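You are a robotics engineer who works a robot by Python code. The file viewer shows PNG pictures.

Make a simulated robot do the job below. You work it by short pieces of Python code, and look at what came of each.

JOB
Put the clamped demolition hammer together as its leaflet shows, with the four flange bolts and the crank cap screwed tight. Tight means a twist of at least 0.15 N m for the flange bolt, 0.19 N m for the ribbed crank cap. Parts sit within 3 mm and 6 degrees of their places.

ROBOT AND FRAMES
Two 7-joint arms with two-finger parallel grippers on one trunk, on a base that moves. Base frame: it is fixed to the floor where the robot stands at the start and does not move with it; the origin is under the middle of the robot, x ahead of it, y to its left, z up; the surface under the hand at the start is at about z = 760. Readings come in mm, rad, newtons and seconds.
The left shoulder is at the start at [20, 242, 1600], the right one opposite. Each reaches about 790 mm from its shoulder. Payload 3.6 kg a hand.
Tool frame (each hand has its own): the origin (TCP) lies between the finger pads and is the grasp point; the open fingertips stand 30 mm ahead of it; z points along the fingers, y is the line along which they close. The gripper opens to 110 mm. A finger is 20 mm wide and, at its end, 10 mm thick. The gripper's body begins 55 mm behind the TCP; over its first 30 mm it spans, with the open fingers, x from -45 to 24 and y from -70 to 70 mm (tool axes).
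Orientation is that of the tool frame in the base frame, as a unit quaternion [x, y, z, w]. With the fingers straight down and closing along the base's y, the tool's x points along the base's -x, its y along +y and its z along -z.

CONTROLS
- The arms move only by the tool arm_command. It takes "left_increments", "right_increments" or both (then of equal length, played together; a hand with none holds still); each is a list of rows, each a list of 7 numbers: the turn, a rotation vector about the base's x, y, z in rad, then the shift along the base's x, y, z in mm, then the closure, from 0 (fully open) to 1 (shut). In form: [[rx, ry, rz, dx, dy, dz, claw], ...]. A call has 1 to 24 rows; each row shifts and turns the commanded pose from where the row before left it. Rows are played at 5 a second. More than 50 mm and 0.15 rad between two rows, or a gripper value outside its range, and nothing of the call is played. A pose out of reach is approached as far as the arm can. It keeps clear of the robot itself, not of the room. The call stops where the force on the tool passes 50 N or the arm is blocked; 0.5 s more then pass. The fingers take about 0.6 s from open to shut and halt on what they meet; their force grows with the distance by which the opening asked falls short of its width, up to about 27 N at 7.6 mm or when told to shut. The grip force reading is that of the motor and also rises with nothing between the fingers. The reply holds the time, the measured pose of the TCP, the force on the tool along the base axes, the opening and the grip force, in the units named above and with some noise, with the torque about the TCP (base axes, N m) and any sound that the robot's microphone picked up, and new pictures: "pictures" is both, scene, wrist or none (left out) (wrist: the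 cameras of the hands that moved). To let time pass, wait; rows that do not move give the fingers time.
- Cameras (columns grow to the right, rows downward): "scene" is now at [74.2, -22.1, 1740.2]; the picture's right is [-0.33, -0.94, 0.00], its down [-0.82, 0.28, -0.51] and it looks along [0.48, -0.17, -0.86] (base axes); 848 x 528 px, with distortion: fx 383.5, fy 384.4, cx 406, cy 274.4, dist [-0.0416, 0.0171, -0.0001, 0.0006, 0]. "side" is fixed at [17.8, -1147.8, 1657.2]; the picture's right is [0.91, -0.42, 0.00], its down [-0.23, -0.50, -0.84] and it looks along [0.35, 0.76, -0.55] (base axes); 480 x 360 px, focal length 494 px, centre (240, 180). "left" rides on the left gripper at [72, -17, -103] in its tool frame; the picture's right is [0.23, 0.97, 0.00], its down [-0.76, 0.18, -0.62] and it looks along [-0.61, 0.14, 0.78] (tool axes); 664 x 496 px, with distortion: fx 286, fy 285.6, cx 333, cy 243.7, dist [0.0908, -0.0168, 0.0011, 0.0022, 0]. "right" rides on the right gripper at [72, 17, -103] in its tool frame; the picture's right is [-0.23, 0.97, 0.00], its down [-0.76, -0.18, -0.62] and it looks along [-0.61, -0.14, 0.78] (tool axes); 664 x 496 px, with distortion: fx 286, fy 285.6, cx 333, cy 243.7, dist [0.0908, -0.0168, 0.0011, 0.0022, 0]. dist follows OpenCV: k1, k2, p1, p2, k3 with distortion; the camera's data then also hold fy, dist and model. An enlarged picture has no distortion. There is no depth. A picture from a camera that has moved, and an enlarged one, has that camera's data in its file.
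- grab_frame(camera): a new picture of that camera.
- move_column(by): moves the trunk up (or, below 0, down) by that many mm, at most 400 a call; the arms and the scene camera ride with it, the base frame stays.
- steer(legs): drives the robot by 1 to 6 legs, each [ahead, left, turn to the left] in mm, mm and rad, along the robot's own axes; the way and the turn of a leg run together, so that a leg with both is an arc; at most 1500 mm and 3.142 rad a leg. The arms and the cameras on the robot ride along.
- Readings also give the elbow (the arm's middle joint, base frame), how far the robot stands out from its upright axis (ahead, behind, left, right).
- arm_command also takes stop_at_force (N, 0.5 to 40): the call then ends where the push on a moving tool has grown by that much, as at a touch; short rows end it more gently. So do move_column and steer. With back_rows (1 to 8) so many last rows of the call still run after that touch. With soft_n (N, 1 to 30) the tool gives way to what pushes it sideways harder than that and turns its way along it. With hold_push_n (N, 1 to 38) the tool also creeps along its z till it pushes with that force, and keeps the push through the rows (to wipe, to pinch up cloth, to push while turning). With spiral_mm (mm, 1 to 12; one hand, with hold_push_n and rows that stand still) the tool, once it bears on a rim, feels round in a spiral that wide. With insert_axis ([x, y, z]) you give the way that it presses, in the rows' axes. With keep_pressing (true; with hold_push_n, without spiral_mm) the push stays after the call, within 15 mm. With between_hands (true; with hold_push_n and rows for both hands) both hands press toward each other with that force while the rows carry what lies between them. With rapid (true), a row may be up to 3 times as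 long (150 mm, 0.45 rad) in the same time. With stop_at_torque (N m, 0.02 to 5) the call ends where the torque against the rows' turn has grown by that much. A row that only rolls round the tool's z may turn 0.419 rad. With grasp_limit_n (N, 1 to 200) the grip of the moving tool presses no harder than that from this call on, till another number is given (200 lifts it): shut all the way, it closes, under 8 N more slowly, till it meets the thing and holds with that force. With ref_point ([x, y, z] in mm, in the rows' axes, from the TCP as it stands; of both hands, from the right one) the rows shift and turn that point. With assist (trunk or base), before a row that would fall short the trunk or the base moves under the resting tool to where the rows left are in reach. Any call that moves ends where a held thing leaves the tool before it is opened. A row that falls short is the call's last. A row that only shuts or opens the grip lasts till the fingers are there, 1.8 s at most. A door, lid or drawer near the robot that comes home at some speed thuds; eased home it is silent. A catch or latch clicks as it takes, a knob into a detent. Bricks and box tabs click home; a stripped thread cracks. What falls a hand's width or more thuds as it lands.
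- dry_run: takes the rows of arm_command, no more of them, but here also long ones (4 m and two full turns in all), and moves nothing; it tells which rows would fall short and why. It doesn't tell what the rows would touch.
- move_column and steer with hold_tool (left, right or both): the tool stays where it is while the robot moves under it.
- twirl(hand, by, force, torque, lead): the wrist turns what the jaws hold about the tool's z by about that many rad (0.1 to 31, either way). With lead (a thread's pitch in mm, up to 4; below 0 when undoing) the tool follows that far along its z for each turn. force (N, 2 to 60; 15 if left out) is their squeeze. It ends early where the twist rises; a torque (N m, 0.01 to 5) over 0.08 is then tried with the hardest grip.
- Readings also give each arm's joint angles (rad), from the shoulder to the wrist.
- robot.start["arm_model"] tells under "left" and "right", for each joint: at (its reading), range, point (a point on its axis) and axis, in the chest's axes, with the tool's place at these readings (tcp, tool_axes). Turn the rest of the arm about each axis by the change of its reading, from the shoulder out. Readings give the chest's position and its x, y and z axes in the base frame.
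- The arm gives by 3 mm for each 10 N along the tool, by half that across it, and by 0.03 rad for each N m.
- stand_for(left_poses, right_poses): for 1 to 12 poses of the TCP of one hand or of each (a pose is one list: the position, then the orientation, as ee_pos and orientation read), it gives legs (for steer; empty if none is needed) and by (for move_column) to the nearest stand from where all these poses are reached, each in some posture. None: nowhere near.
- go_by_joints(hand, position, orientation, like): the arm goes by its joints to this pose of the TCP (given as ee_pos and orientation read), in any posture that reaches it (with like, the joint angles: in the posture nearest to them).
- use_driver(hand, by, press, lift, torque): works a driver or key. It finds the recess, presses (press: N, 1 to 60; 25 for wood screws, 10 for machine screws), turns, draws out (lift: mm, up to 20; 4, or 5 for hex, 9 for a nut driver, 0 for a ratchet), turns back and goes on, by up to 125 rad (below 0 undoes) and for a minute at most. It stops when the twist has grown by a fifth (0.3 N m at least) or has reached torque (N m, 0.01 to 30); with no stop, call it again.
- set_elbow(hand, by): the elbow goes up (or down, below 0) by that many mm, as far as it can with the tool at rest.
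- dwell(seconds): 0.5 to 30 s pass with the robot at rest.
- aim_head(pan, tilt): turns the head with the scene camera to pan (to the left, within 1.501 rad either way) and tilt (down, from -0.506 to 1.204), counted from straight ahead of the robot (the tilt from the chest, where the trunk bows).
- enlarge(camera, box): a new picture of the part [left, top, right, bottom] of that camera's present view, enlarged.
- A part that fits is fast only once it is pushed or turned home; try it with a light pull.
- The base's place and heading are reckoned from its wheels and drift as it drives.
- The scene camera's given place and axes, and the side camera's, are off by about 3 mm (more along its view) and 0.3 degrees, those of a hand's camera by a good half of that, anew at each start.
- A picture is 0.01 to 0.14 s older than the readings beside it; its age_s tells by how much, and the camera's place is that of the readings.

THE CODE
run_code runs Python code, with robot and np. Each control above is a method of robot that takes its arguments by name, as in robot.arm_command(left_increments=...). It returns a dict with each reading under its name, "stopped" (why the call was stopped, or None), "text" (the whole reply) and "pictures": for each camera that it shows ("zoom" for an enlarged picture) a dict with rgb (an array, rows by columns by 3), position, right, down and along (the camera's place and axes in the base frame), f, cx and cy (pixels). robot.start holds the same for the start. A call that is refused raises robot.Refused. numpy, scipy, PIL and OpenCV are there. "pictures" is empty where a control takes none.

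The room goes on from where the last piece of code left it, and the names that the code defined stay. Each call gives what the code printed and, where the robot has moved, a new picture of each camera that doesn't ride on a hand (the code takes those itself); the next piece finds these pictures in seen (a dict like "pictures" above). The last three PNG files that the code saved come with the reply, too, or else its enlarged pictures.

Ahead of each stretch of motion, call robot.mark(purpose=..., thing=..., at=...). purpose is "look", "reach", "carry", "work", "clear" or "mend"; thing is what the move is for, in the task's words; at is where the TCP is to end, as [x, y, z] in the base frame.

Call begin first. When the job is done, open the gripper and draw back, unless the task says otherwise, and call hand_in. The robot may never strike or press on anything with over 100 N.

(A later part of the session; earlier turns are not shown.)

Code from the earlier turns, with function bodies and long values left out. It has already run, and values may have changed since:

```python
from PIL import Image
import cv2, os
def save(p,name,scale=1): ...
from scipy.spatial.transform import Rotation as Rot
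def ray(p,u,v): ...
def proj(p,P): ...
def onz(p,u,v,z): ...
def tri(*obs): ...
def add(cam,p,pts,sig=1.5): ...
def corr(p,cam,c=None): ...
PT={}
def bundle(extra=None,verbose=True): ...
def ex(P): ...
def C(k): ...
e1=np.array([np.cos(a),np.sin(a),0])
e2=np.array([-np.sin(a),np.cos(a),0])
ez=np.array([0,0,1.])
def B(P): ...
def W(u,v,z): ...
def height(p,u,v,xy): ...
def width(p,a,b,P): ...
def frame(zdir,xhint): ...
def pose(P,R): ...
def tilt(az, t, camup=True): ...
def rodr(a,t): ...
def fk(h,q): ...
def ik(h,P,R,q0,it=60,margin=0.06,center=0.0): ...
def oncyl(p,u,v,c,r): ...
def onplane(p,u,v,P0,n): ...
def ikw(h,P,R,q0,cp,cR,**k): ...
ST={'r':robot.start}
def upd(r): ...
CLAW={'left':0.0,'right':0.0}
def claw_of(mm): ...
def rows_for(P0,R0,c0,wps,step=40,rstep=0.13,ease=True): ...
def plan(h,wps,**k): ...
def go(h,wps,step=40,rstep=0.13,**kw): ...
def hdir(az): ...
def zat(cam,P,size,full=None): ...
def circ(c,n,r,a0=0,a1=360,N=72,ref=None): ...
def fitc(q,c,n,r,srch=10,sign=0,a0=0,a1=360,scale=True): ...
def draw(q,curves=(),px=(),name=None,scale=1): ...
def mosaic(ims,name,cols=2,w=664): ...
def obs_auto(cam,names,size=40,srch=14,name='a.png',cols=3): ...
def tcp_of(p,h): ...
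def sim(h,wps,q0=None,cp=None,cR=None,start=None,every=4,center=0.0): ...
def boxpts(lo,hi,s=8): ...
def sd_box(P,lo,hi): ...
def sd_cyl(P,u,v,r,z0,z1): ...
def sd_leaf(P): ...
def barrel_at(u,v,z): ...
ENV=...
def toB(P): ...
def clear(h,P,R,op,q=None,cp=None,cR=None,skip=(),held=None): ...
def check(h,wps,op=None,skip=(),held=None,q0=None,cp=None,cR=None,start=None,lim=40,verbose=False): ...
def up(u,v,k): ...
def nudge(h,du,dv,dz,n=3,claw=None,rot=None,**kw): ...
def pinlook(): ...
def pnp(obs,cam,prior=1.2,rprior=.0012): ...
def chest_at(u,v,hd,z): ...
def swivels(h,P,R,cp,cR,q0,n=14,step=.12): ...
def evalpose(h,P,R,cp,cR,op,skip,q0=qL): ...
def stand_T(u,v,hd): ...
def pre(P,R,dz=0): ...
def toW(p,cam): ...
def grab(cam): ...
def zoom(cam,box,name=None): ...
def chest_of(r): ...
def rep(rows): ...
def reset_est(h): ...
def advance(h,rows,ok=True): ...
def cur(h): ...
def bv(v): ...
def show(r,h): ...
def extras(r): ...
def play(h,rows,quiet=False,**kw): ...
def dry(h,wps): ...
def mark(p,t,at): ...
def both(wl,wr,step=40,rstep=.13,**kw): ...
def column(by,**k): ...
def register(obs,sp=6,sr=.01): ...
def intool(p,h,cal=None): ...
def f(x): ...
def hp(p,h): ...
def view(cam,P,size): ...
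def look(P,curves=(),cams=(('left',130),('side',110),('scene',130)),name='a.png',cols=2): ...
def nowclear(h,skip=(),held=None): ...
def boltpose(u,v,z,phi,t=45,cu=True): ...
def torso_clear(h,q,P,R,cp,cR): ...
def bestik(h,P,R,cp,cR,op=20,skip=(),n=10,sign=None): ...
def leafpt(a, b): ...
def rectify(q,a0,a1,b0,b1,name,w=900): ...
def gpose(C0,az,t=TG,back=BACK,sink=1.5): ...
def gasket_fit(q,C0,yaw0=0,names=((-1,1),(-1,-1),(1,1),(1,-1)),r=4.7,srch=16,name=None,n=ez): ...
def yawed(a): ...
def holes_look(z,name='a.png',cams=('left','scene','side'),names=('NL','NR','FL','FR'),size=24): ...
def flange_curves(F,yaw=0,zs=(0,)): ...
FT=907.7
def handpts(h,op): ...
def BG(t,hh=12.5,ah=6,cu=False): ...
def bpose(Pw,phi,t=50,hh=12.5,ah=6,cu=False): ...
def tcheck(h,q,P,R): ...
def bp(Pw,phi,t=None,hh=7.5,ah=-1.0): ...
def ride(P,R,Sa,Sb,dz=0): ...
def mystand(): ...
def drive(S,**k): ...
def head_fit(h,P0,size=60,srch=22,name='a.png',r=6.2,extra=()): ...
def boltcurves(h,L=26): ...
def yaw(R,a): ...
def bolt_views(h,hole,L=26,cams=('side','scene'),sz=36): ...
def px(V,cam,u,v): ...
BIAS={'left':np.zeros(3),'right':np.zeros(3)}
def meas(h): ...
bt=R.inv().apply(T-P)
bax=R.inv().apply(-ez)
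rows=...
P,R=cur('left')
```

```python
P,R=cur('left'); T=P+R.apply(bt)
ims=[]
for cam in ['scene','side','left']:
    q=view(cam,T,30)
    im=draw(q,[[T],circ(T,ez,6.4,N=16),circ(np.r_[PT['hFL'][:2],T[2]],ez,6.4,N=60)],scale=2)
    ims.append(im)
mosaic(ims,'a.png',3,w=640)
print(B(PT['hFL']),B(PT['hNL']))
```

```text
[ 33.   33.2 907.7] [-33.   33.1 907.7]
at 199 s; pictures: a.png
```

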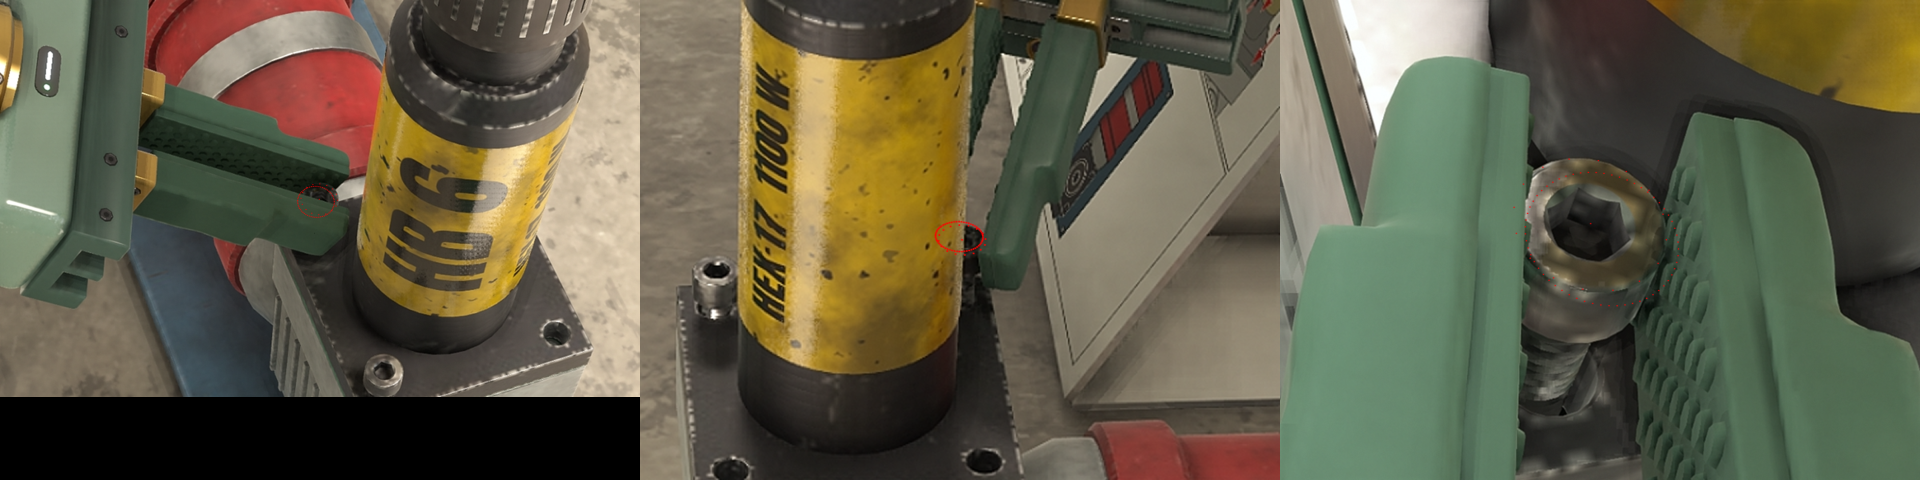

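```python
q=view('left',PT['hFL'],14)
im=draw(q,[circ(PT['hFL'],ez,4.5,N=24),[PT['hFL']+6*e1,PT['hFL']+7*e1,PT['hFL']+8*e1,PT['hFL']+8*e2]],name='a.png',scale=1.5)
print(q['rgb'].shape)
```

```text
(498, 664, 3)
at 199 s; pictures: a.png
```

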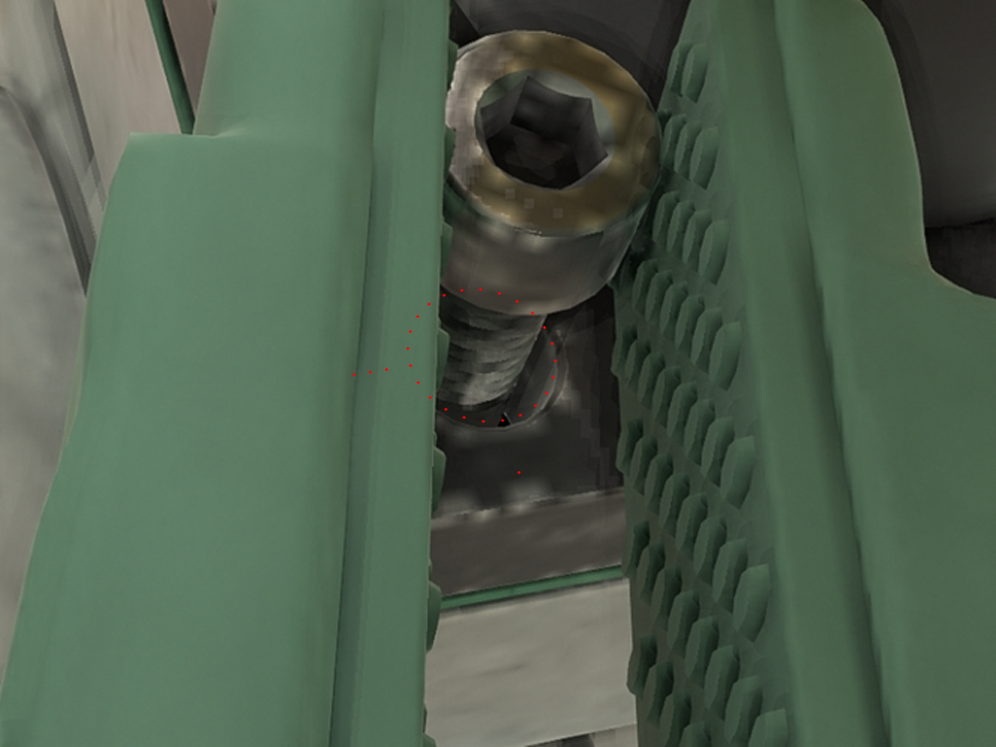

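```python
P,R=cur('left')
mark('carry','flange bolt',P-8*ez)
c=CLAW['left']
rows=[[0,0,0,*map(float,-0.4*e1+0.6*e2+0.2*ez),c]]*2+[[0,0,0,0,0,-1.3,c]]*8
r=play('left',rows,stop_at_force=4)
P,R=cur('left'); print(B(P+R.apply(bt)))
q=view('left',PT['hFL'],14)
im=draw(q,[circ(PT['hFL'],ez,4.5,N=24)],name='a.png',scale=1)
```

```text
left t 201.7 B [ 41.   54.6 931.8] z [-0.339 -0.84  -0.424] x [-0.16  -0.393  0.906] Fb [0.4 0.5 2.2] Tb [-0.01 -0.02  0.03] open 11.9 grip 26.1 q [ 0.4   0.32 -0.59  1.33  1.9  -1.22  2.06] el [ -77.  431. 1064.] STOP stopped in row 10 (left hand): the force on the tool changed by as much as was asked; the commanded pose now lies on the row's line, as far along as the tool got
[ 32.1  33.3 921.8]
at 202 s; pictures: scene, side, a.png
```

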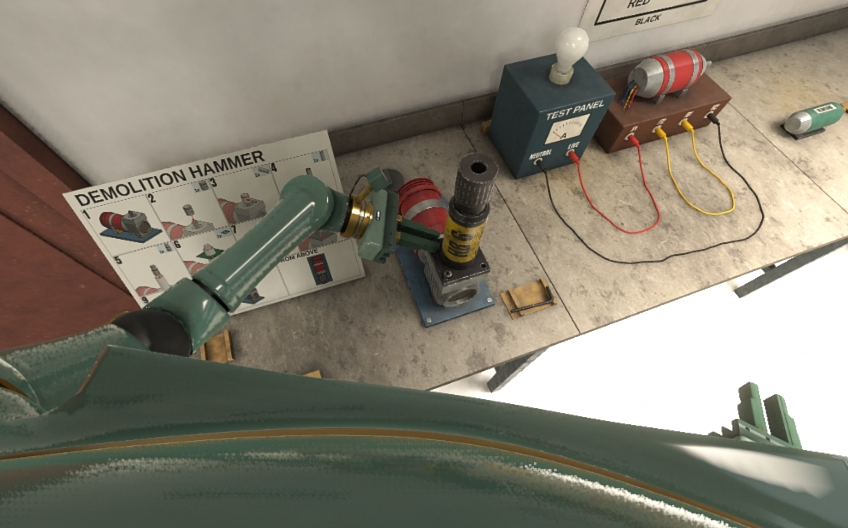

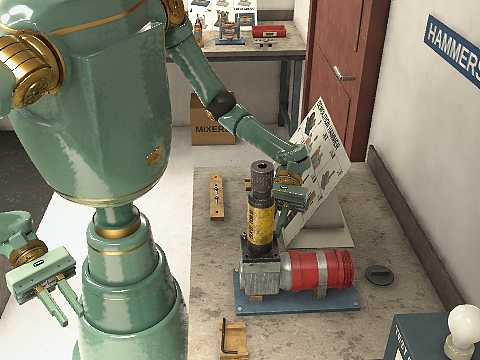

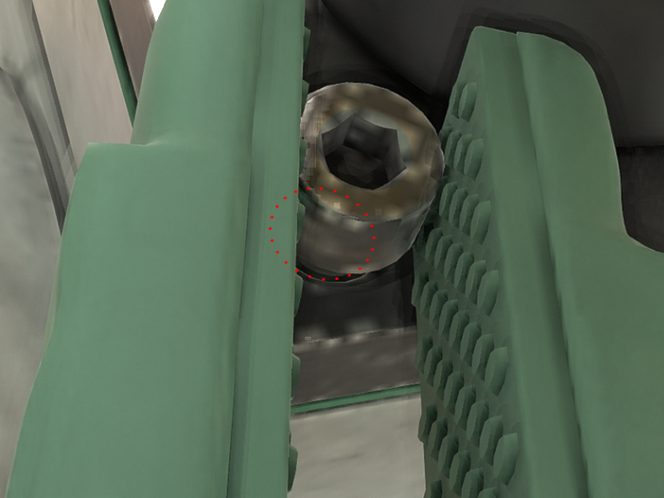

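```python
P,R=cur('left'); T=P+R.apply(bt)
def about(P,R,C,deg): Q=Rot.from_rotvec(np.radians(deg)*ez); return C+Q.apply(P-C),Q*R
for d in (-10,-20,-30,-40,-50):
    wps=[(*about(P,R,T,a),None) for a in np.linspace(d/5,d,5)]
    print('twist',d); check('left',wps,op=13,lim=25)
print(ENV.keys())
z=zoom('scene',[60,120,380,330],'a.png')
```

```text
twist -10
ik err 0.000 q [ 0.51  0.29 -0.62  1.16  2.06 -1.43  1.99]
   ('fing', 'barrel') (2.3, [45.0, 53.0, 932.0])
   ('fing', 'house') (17.0, [45.0, 53.0, 932.0])
   ('wrist', 'leaf') (22.4, [45.0, 53.0, 932.0])
twist -20
ik err 0.000 q [ 0.64  0.23 -0.66  0.94  2.18 -1.65  1.92]
   ('wrist', 'leaf') (-1.1, [48.0, 50.0, 932.0])
   ('fing', 'barrel') (2.3, [48.0, 50.0, 932.0])
   ('fore', 'leaf') (14.0, [48.0, 50.0, 932.0])
   ('fing', 'house') (17.0, [48.0, 50.0, 932.0])
twist -30
ik err 0.000 q [ 0.79  0.12 -0.7   0.64  2.28 -1.88  1.83]
   ('wrist', 'leaf') (-21.1, [50.0, 47.0, 932.0])
   ('fore', 'leaf') (-6.0, [50.0, 47.0, 932.0])
   ('fing', 'barrel') (2.3, [50.0, 47.0, 932.0])
   ('fing', 'house') (17.0, [50.0, 47.0, 932.0])
twist -40
ik err 0.037 q [ 0.85 -0.06 -0.16  0.41  1.86 -2.25  1.85]
   ('wrist', 'leaf') (-27.4, [51.0, 46.0, 932.0])
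   ('fore', 'leaf') (-12.3, [51.0, 46.0, 932.0])
   ('fing', 'barrel') (2.3, [53.0, 44.0, 932.0])
   ('fing', 'house') (17.0, [53.0, 44.0, 932.0])
twist -50
ik err 0.167 q [ 0.89 -0.18  0.46  0.39  1.23 -2.48  1.82]
   ('wrist', 'leaf') (-27.2, [52.0, 44.0, 932.0])
   ('fore', 'leaf') (-11.3, [51.0, 46.0, 932.0])
   ('fing', 'barrel') (2.3, [54.0, 40.0, 932.0])
   ('fing', 'house') (17.0, [54.0, 40.0, 932.0])
dict_keys(['table', 'wall', 'house', 'motor', 'plate', 'leaf', 'rack', 'bolts', 'key', 'panel', 'cap', 'barrel', 'stand'])
at 202 s; pictures: a.png
```

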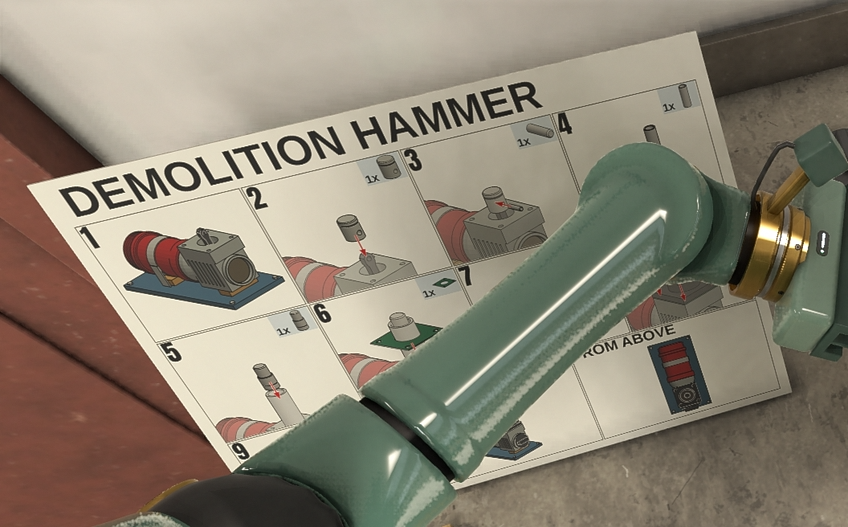

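```python
P,R=cur('left')
Rr=tilt(270,90,True); ZR=FT+12.0
print(bv(Rr.as_matrix()[:,0]),bv(Rr.as_matrix()[:,1]),bv(Rr.as_matrix()[:,2]))
wps=[(P-18*R.as_matrix()[:,2],R,claw_of(18)),(W(20,88,930),tilt(260,78),claw_of(50)),(W(0,82,ZR+1),Rr,claw_of(86)),(W(0,58,ZR),Rr,claw_of(86)),(W(0,0,ZR),Rr,claw_of(86))]
q=check('left',wps,lim=40,verbose=True)
dry('left',wps)
print(ST['r']['chest position'], ST['r']['trunk travel left (down, up)'])
m=robot.start['arm_model']['left']; print([j['range'] for j in m['joints']] if 'joints' in m else m)
```

```text
[ 0. -0.  1.] [-1.  0.  0.] [-0. -1. -0.]
0 [ 46.4  70.2 939.2] [ 0.37  0.37 -0.56  1.38  1.94 -1.24  2.07] el [ -75.  448. 1067.] 
4 [ 13.2  86.  926.9] [ 0.05  0.25 -0.35  1.45  2.07 -1.04  1.71] el [-167.  463. 1036.] 
8 [ -0.   39.4 919.7] [ 0.04  0.05 -0.28  1.31  2.14 -1.01  1.46] el [-198.  410. 1028.] 
ik err 0.000 q [ 0.11 -0.03 -0.3   1.2   2.1  -0.97  1.43]
   ('fing', 'barrel') (-0.0, [0.0, 0.0, 920.0])
   ('fing', 'house') (11.7, [0.0, 0.0, 920.0])
   ('body', 'barrel') (12.0, [0.0, 0.0, 920.0])
   ('body', 'house') (12.3, [0.0, 0.0, 920.0])
   ('body', 'motor') (21.3, [0.0, 0.0, 920.0])
   ('fing', 'motor') (25.2, [0.0, 0.0, 920.0])
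3 every row is in reach
[175.4, -51.5, 1340.9] [-454.0, 309.0]
{'at': [0.12392, -0.07906, -0.46583, 1.41808, 0.59586, -1.90066, 1.08263], 'range': [[-1.15192, 2.96706], [-0.40143, 2.56563], [-2.56563, 2.56563], [0.03491, 2.51327], [-2.86234, 2.86234], [-2.86234, 2.86234], [-3.00197, 3.00197]], 'point': [[19.6, 173.8, 0.2], [19.6, 241.8, 0.2], [31.1, 234.4, -92.3], [83.8, 204.1, -304.1], [165.5, 161.9, -333.9], [340.0, 72.9, -335.1], [340.0, 72.9, -390.1]], 'axis': [[0.0, -1.0, 0.0001], [0.9923, 0.0, 0.1238], [-0.1234, 0.0791, 0.9892], [-0.4545, -0.8906, 0.0145], [-0.8907, 0.4546, 0.0064], [-0.7653, -0.4061, 0.4995], [-0.001, 0.0002, 1.0]], 'slides': [False, False, False, False, False, False, False], 'tcp': [340.2, 72.8, -525.1], 'tool_axes': [[-1.0, -0.0001, -0.001], [-0.0001, 1.0, -0.0002], [0.001, -0.0002, -1.0]]}
at 202 s; pictures: scene, side
```

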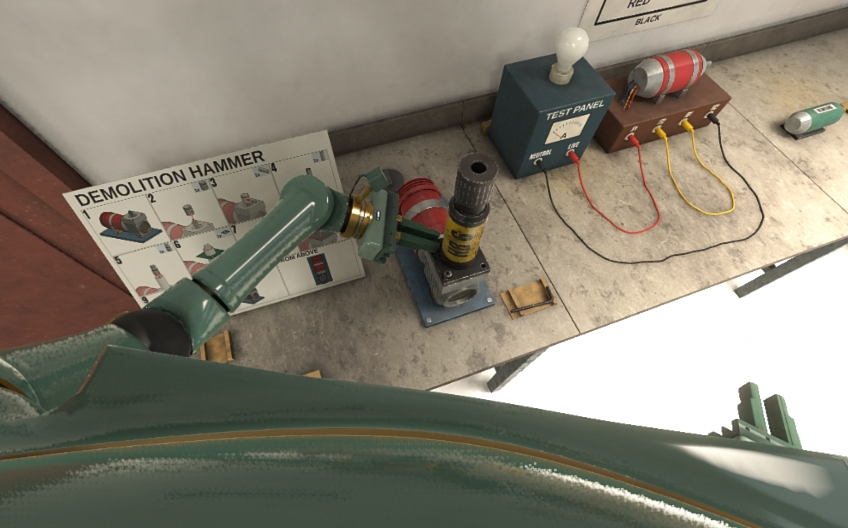

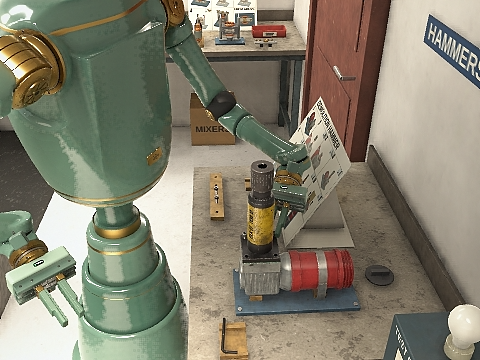

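```python
P,R=cur('left'); ZR=FT+13.8
mark('reach','flange bolt',W(0,58,ZR))
r=play('left',[[0,0,0,0,0,0,claw_of(17)]],quiet=True)
wps=[(P-20*R.as_matrix()[:,2],R,claw_of(18)),(W(20,88,932),tilt(260,78),claw_of(55)),(W(0,80,ZR+1.5),Rr,claw_of(88))]
r=go('left',wps,step=25,rstep=.11)
ims=[]
for cam in ['scene','side','left']:
    q=view(cam,W(0,35,915),70 if cam!='left' else 50)
    P,R=cur('left'); o=r['left_opening']/2
    fp=[P+R.apply([x,s*y,30]) for x in(-10,10) for y in (o,o+10) for s in(-1,1)]
    ims.append(draw(q,[fp,circ(W(33,33,921.7),ez,6.4,N=16),circ(W(-33,33,921.7),ez,6.4,N=16)],scale=1.5))
save(ims[0],'a.png') if False else None
for im,n in zip(ims,'abc'): Image.fromarray(im).save(n+'.png')
```

```text
left t 204.2 B [ -0.2  80.3 922.7] z [ 0.    -1.     0.001] x [-0.001  0.001  1.   ] Fb [ 0.9  1.  -0.3] Tb [ 0.01 -0.01  0.01] open 88.1 grip 0.1 q [-0.03  0.12 -0.26  1.4   2.19 -1.04  1.49] el [-209.  445. 1026.]
at 204 s; pictures: scene, side, a.png, b.png, c.png
```

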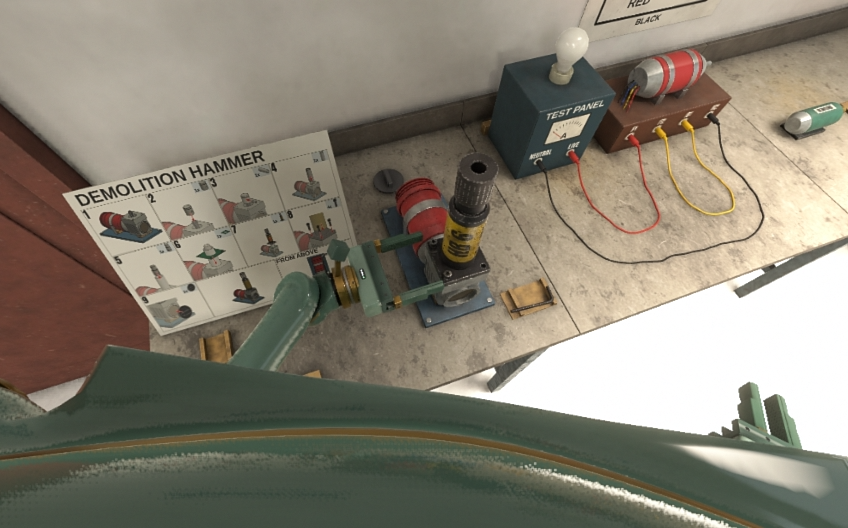

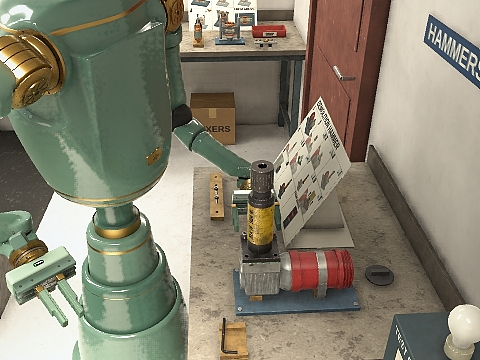

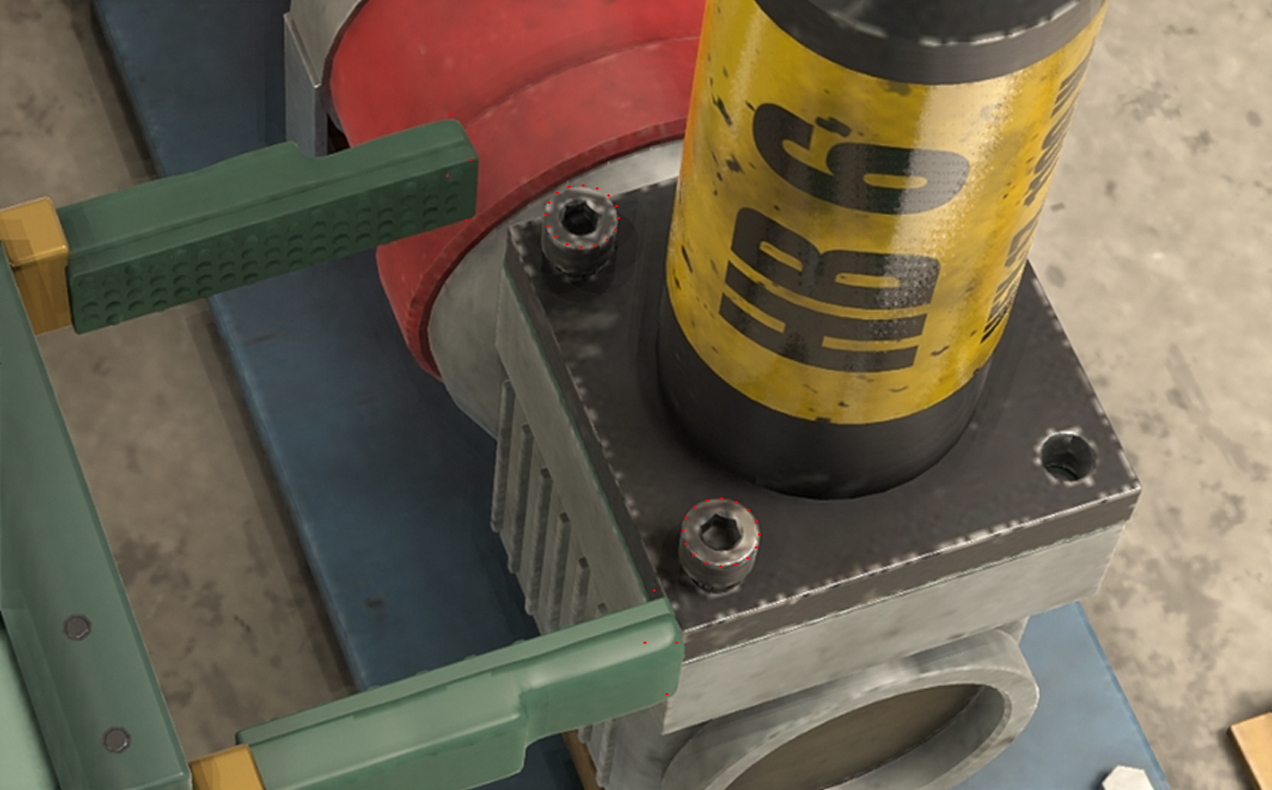

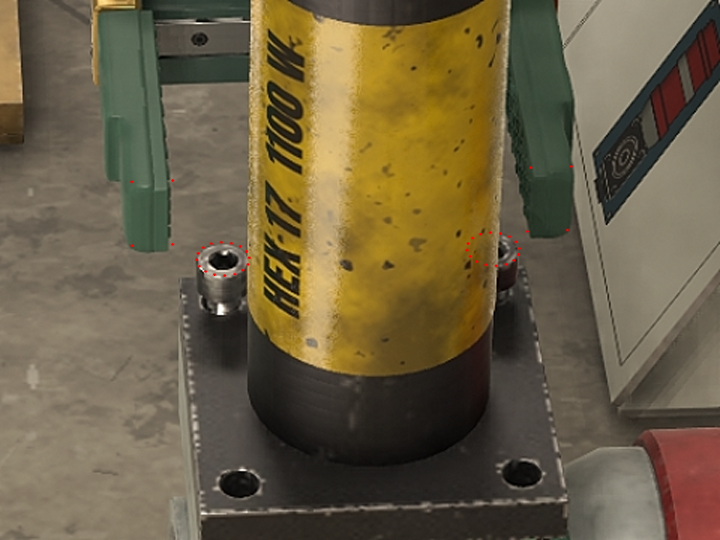

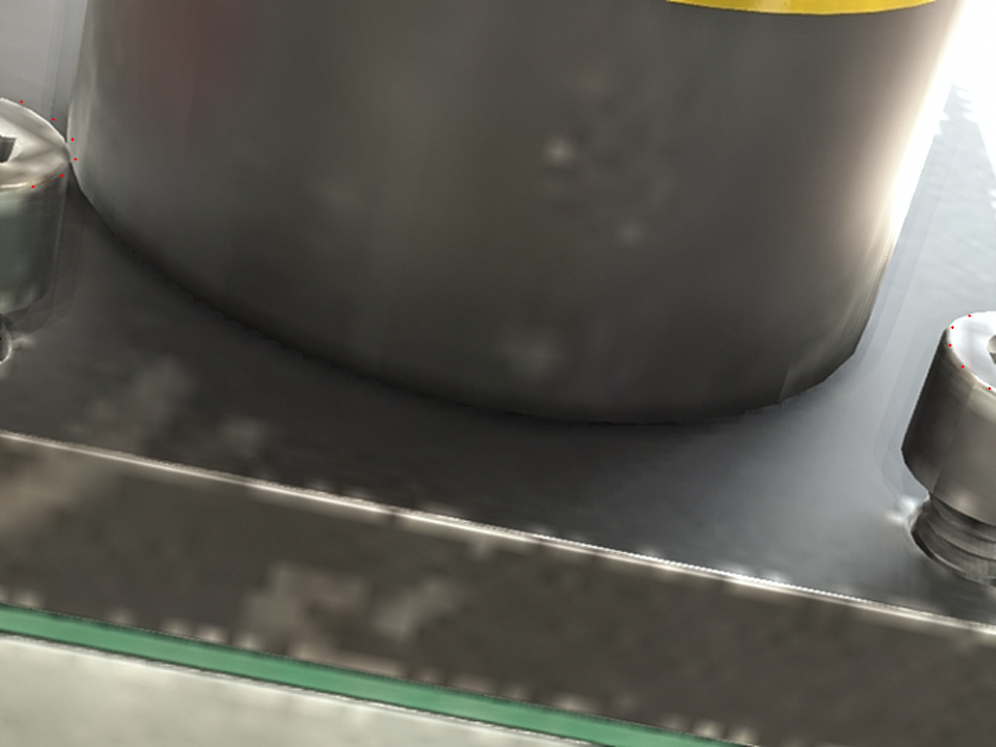

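```python
z=zoom('scene',[270,195,350,262],'b.png')
z2=zoom('scene',[130,275,215,340],'c.png')
def hgt(cam,hole,z0,size=30,srch=20):
    """height of a bolt head's top, assuming it is on the hole's axis"""
    C=np.r_[PT[hole][:2],z0]; q=view(cam,C,size); c1,s1,e,uv=fitc(q,C,ez,6.2,srch,0,scale=False)
    zs=np.arange(z0-8,z0+8,.05); pp=proj(q,np.array([np.r_[C[:2],z] for z in zs])); d=np.linalg.norm(pp-c1,axis=1); k=d.argmin()
    sc=q['f']/((C-q['position'])@q['along'])
    u,v=proj(q,C); im=draw(q,[circ(np.r_[C[:2],FT],ez,6.5,N=20)],px=[uv[::4]],scale=2); w=int(sc*14*2)
    return round(zs[k],1),round(d[k]/sc,1),im[max(int(2*v)-w,0):int(2*v)+int(w*1.3),max(int(2*u)-w,0):int(2*u)+w]
def heights(items,name='a.png'):
    ims=[]
    for cam,hole,z0 in items:
        z,d,im=hgt(cam,hole,z0); print(cam,hole,'z',z,'off',d); ims.append(im)
    mosaic(ims,name,len(ims),w=400)
heights([('scene','hFL',921.7),('scene','hNL',921.7),('left','hFL',921.7),('left','hNL',921.7),('side','hNL',921.7)])
```

```text
scene hFL z 920.3 off 0.2
scene hNL z 921.7 off 0.0
left hFL z 921.8 off 0.6
left hNL z 921.7 off 0.2
side hNL z 919.9 off 0.1
at 204 s; pictures: b.png, c.png, a.png
```

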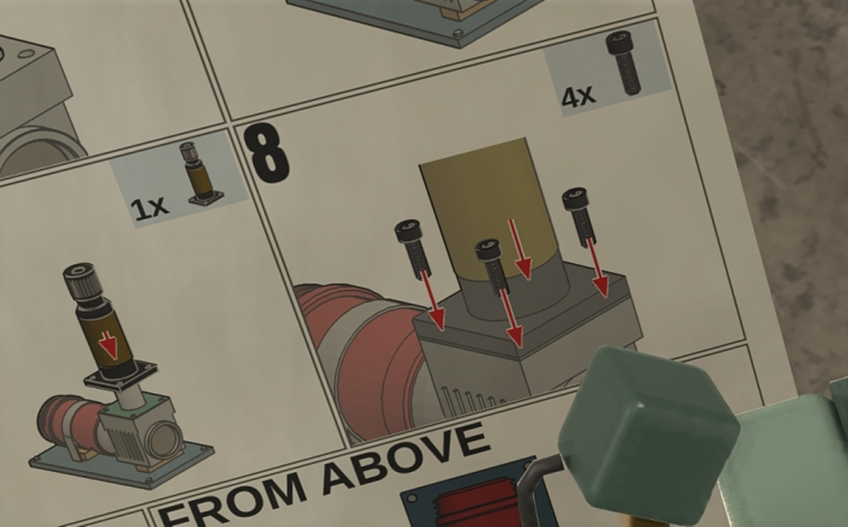

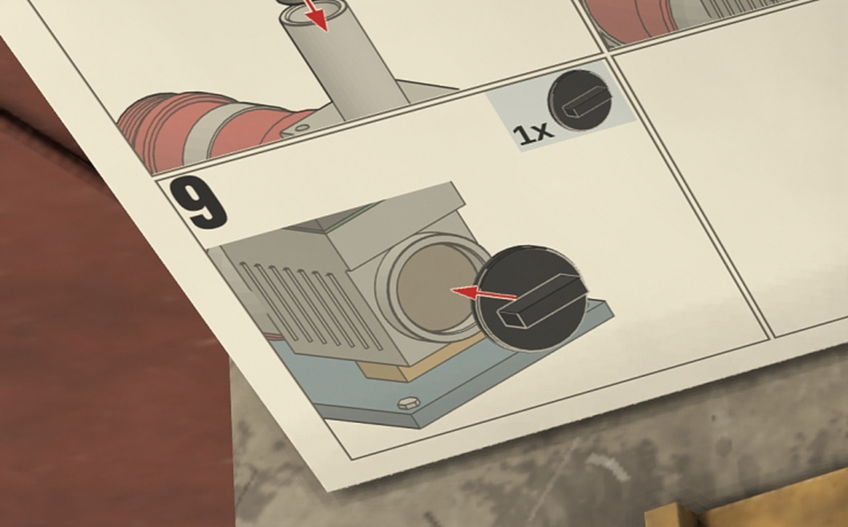

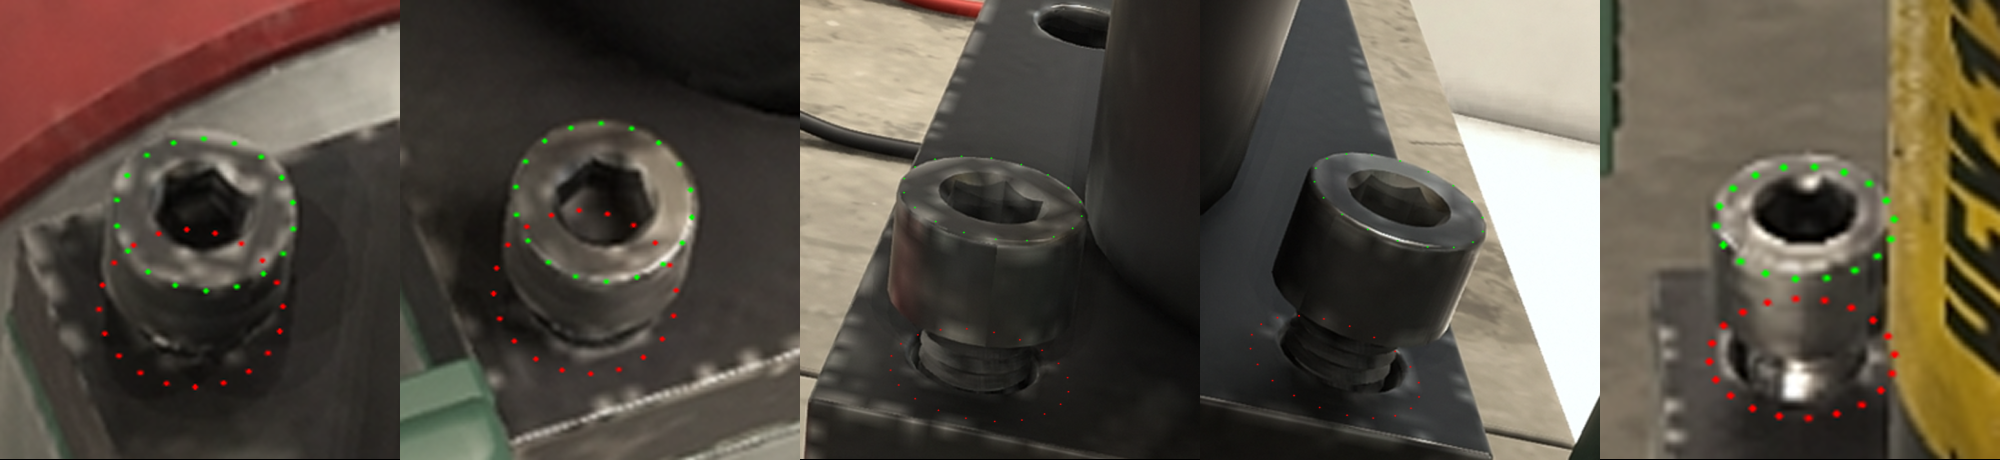

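```python
ZR=922.3
mark('reach','flange bolt',W(-2.5,59,ZR))
r=go('left',[(W(0.5,59,ZR),Rr,claw_of(84))],step=10)
c=CLAW['left']
r=play('left',[[0,0,0,*map(float,-0.8*e1),c]]*8,stop_at_force=3)
heights([('left','hFL',921.7),('left','hNL',921.7),('scene','hFL',921.7),('scene','hNL',921.7)])
```

```text
left t 205.3 B [  0.3  58.8 922.5] z [ 0.    -1.     0.001] x [-0.     0.001  1.   ] Fb [ 0.2 -0.3  0.5] Tb [-0.01  0.03 -0.02] open 83.9 grip 0.1 q [ 0.01  0.08 -0.28  1.35  2.16 -1.01  1.48] el [-200.  425. 1029.] 
left t 207.4 B [ -2.9  58.9 922.7] z [ 0.001 -1.     0.003] x [-0.002  0.003  1.   ] Fb [ 1.2  0.  -0.5] Tb [-0.   -0.02  0.04] open 84.2 grip 0.7 q [ 0.    0.08 -0.28  1.36  2.15 -1.01  1.48] el [-204.  425. 1029.] STOP stopped in row 8 (left hand): the force on the tool changed by as much as was asked; the commanded pose now lies on the row's line, as far along as the tool got
left hFL z 921.9 off 0.2
left hNL z 921.8 off 0.1
scene hFL z 920.3 off 0.2
scene hNL z 921.8 off 0.1
at 207 s; pictures: scene, side, a.png
```

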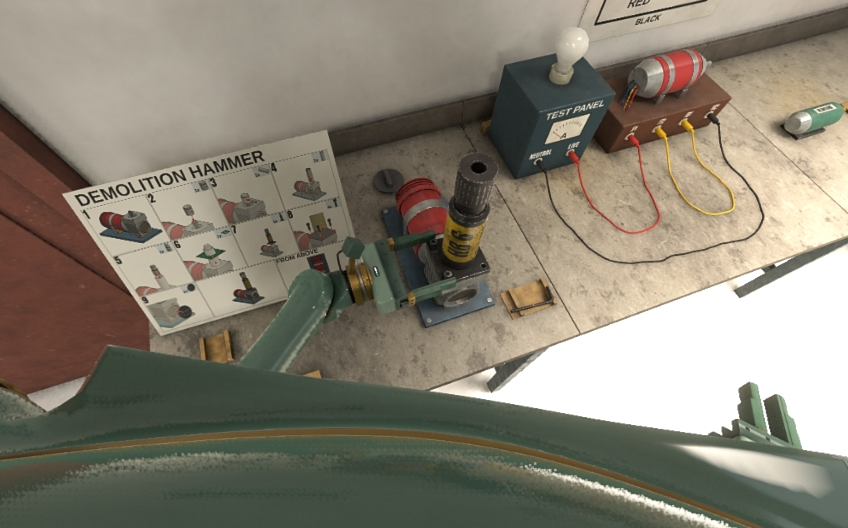

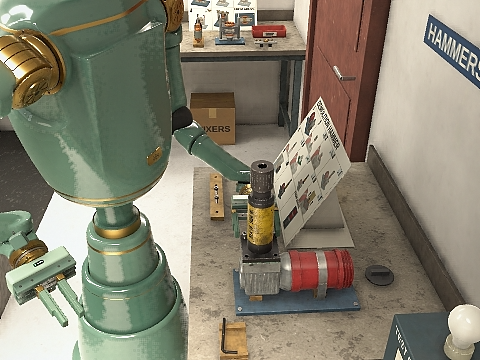

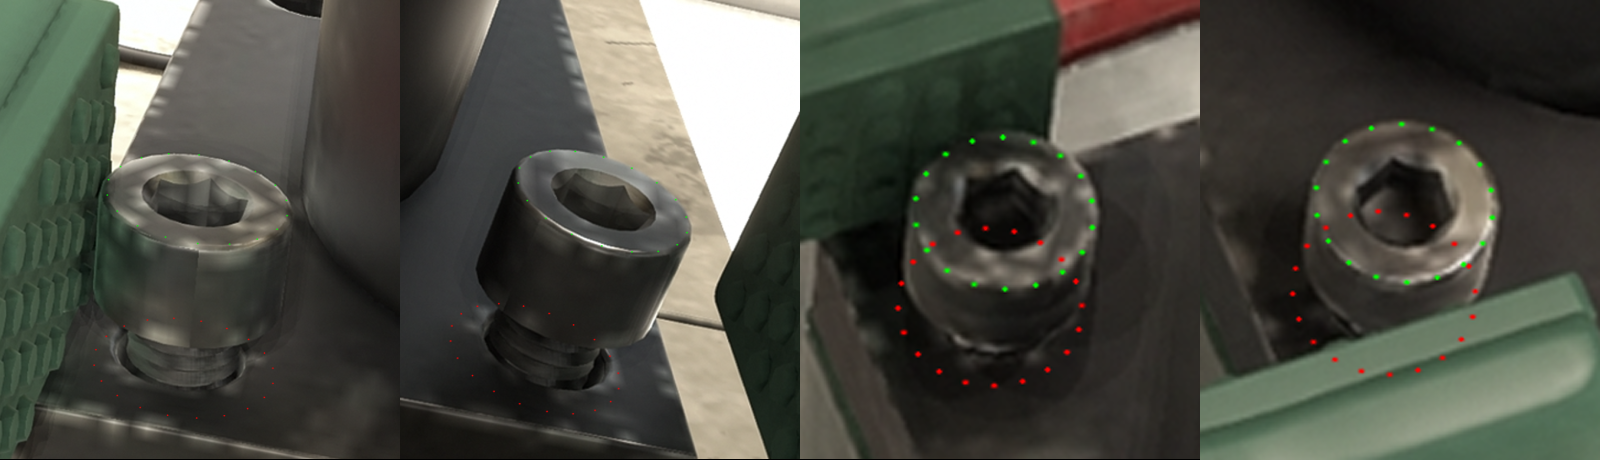

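```python
mark('work','flange bolt',W(-4,9,ZR-1))
c=CLAW['left']
rows=[[0,0,0,*map(float,-1.1*e1),c]]+[[0,0,0,*map(float,-5*e2-0.12*ez),c]]*10
r=play('left',rows,stop_at_force=16)
heights([('left','hFL',920.5),('left','hNL',921.7),('scene','hFL',920.5),('scene','hNL',921.7)])
```

```text
left t 210.1 B [ -3.1   9.4 920.9] z [ 0.001 -1.     0.003] x [-0.001  0.003  1.   ] Fb [ 3.2  2.2 -0.8] Tb [-0.01  0.02 -0.01] open 85.0 grip 1.4 q [ 0.09 -0.01 -0.31  1.24  2.11 -0.96  1.43] el [-194.  388. 1029.] 
left hFL z 920.7 off 0.5
left hNL z 921.5 off 0.5
scene hFL z 920.2 off 0.1
scene hNL z 921.8 off 0.1
at 210 s; pictures: scene, side, a.png
```

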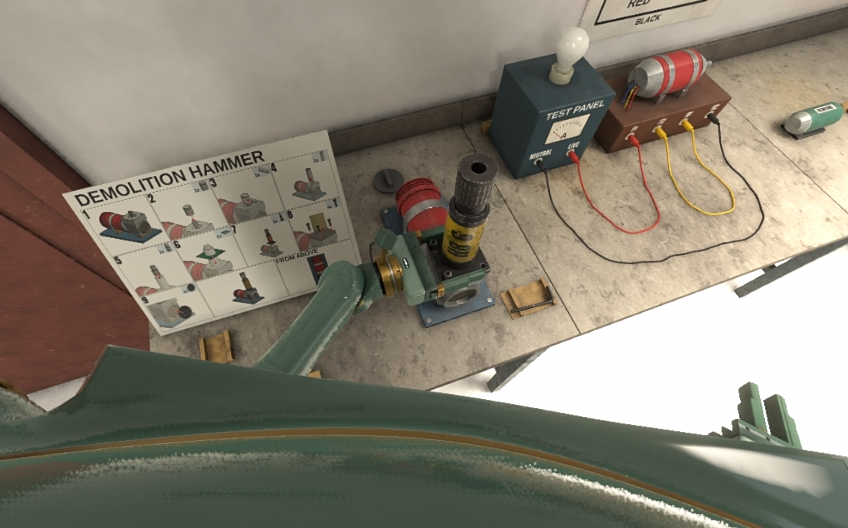

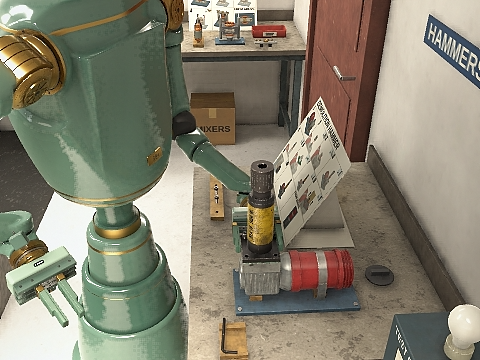

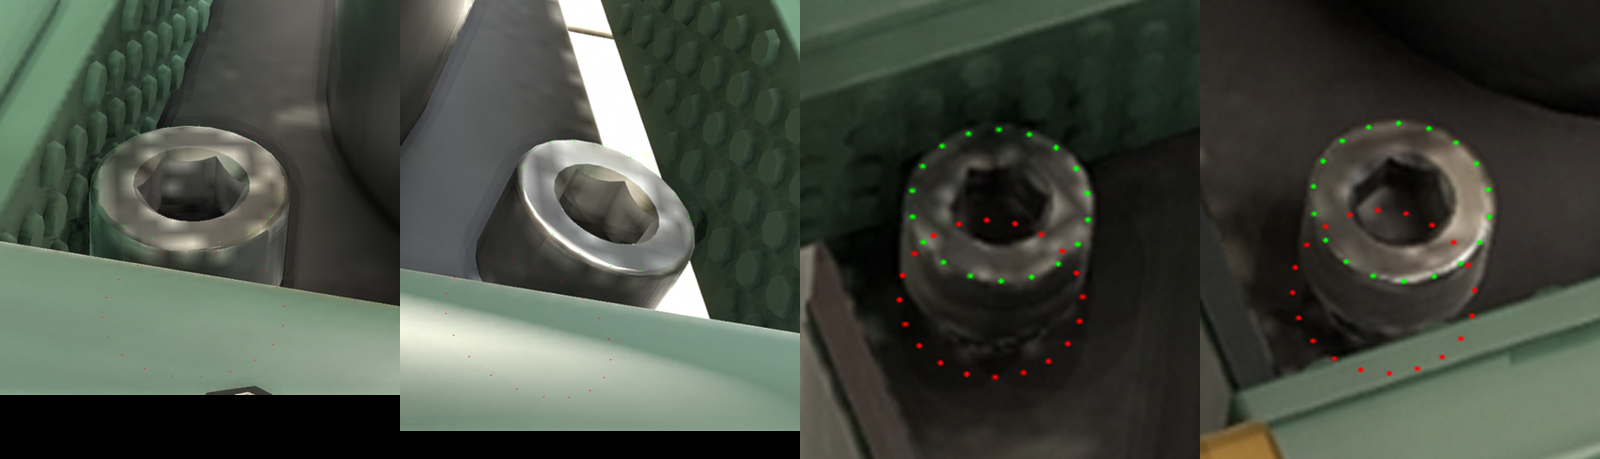

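```python
mark('work','flange bolt',W(5,58,ZR-1))
c=CLAW['left']
def topview(cam,hole,z,half=8,N=400):
    C=np.r_[PT[hole][:2],z]; q=view(cam,C,26); c1,s1,e,uv=fitc(q,C,ez,6.2,20,0,scale=False); C=onz(q,*c1,z)
    g=np.linspace(-half,half,N); X=C+(-g[:,None,None])*e1+(-g[None,:,None])*e2
    uv=proj(q,X.reshape(-1,3)).reshape(N,N,2).astype(np.float32)
    im=cv2.remap(np.asarray(q['rgb']).astype(np.uint8),uv[...,0],uv[...,1],cv2.INTER_CUBIC)
    return np.clip(255*(im/255.)**.65,0,255).astype(np.uint8)
tv=[topview('scene','hNL',921.7)]
r=play('left',[[0,0,0,*map(float,3.1*e1),c]]*3)
tv.append(topview('scene','hNL',921.7))
r=play('left',[[0,0,0,*map(float,2.5*e2),c]]*4,stop_at_force=16)
tv.append(topview('scene','hNL',921.7))
mosaic(tv,'b.png',3,w=400)
heights([('left','hFL',920.5),('left','hNL',921.7),('scene','hFL',920.5),('scene','hNL',921.7)])
```

```text
left t 211.0 B [  5.2   9.  921.5] z [ 0.001 -1.     0.003] x [-0.001  0.003  1.   ] Fb [-1.7  0.5  0.7] Tb [0.04 0.01 0.06] open 84.4 grip 1.1 q [ 0.11 -0.01 -0.31  1.22  2.12 -0.97  1.43] el [-187.  381. 1032.] 
left t 212.2 B [  4.7  18.5 921.5] z [ 0.002 -1.     0.002] x [-0.     0.002  1.   ] Fb [-4.2 -1.3  0.6] Tb [0.04 0.01 0.14] open 84.8 grip 1.7 q [ 0.1   0.01 -0.3   1.24  2.12 -0.97  1.44] el [-190.  391. 1029.] 
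left hFL z 919.0 off 1.4
left hNL z 920.0 off 0.2
scene hFL z 919.8 off 0.1
scene hNL z 921.4 off 0.1
at 212 s; pictures: scene, side, b.png, a.png
```

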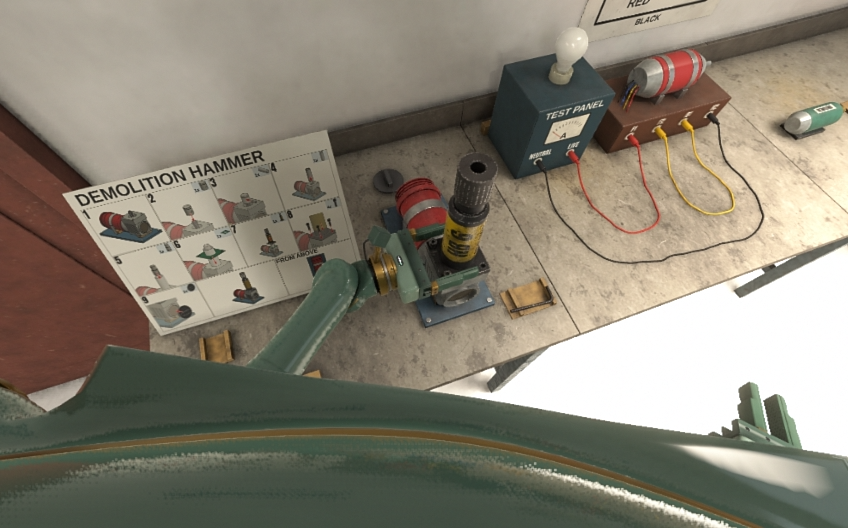

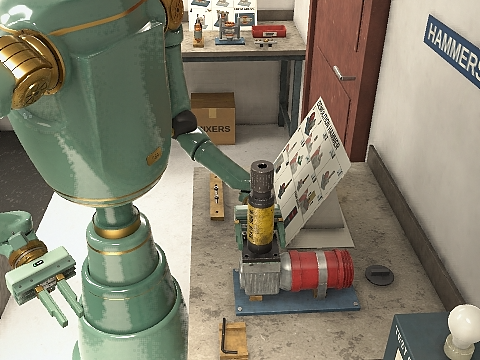

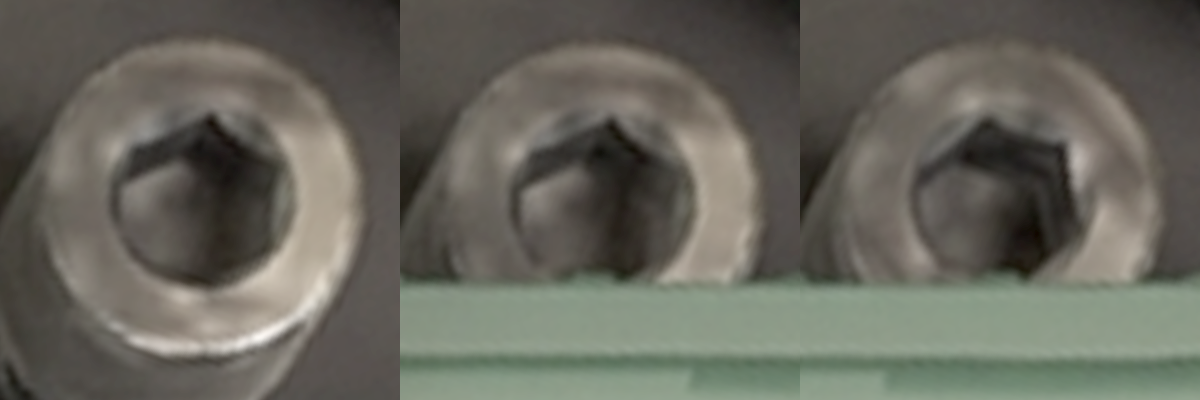

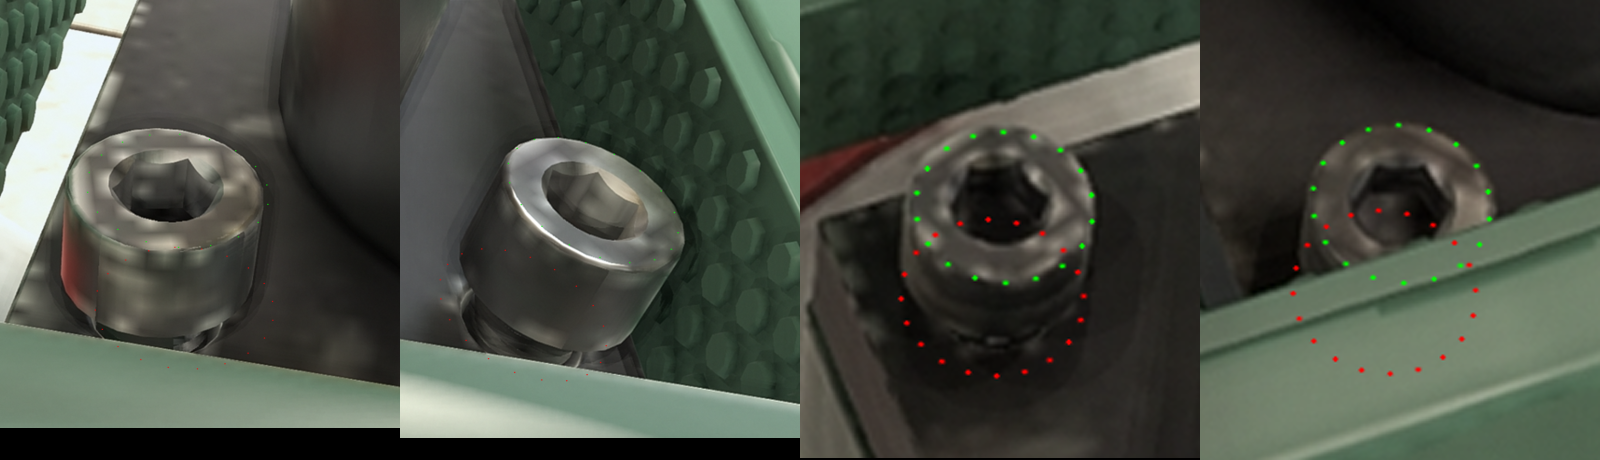

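```python
c=CLAW['left']
rows=[[0,0,0,*map(float,0.7*e1+2.5*e2),c]]*2+[[0,0,0,*map(float,5*e2-0.12*ez),c]]*7
r=play('left',rows,stop_at_force=16)
tv.append(topview('scene','hNL',921.))
mosaic(tv,'b.png',4,w=400)
heights([('left','hFL',920.5),('left','hNL',921.),('scene','hFL',920.5),('scene','hNL',921.)])
```

```text
left t 214.4 B [  5.4  58.4 920.8] z [ 0.001 -1.     0.002] x [0.    0.002 1.   ] Fb [-4.5 -2.6  0.7] Tb [-0.03  0.08 -0.04] open 85.3 grip 2.9 q [ 0.03  0.09 -0.28  1.33  2.17 -1.02  1.47] el [-196.  423. 1029.] 
left hFL z 919.8 off 0.9
left hNL z 920.2 off 1.5
scene hFL z 919.7 off 0.0
scene hNL z 920.6 off 0.2
at 214 s; pictures: scene, side, b.png, a.png
```

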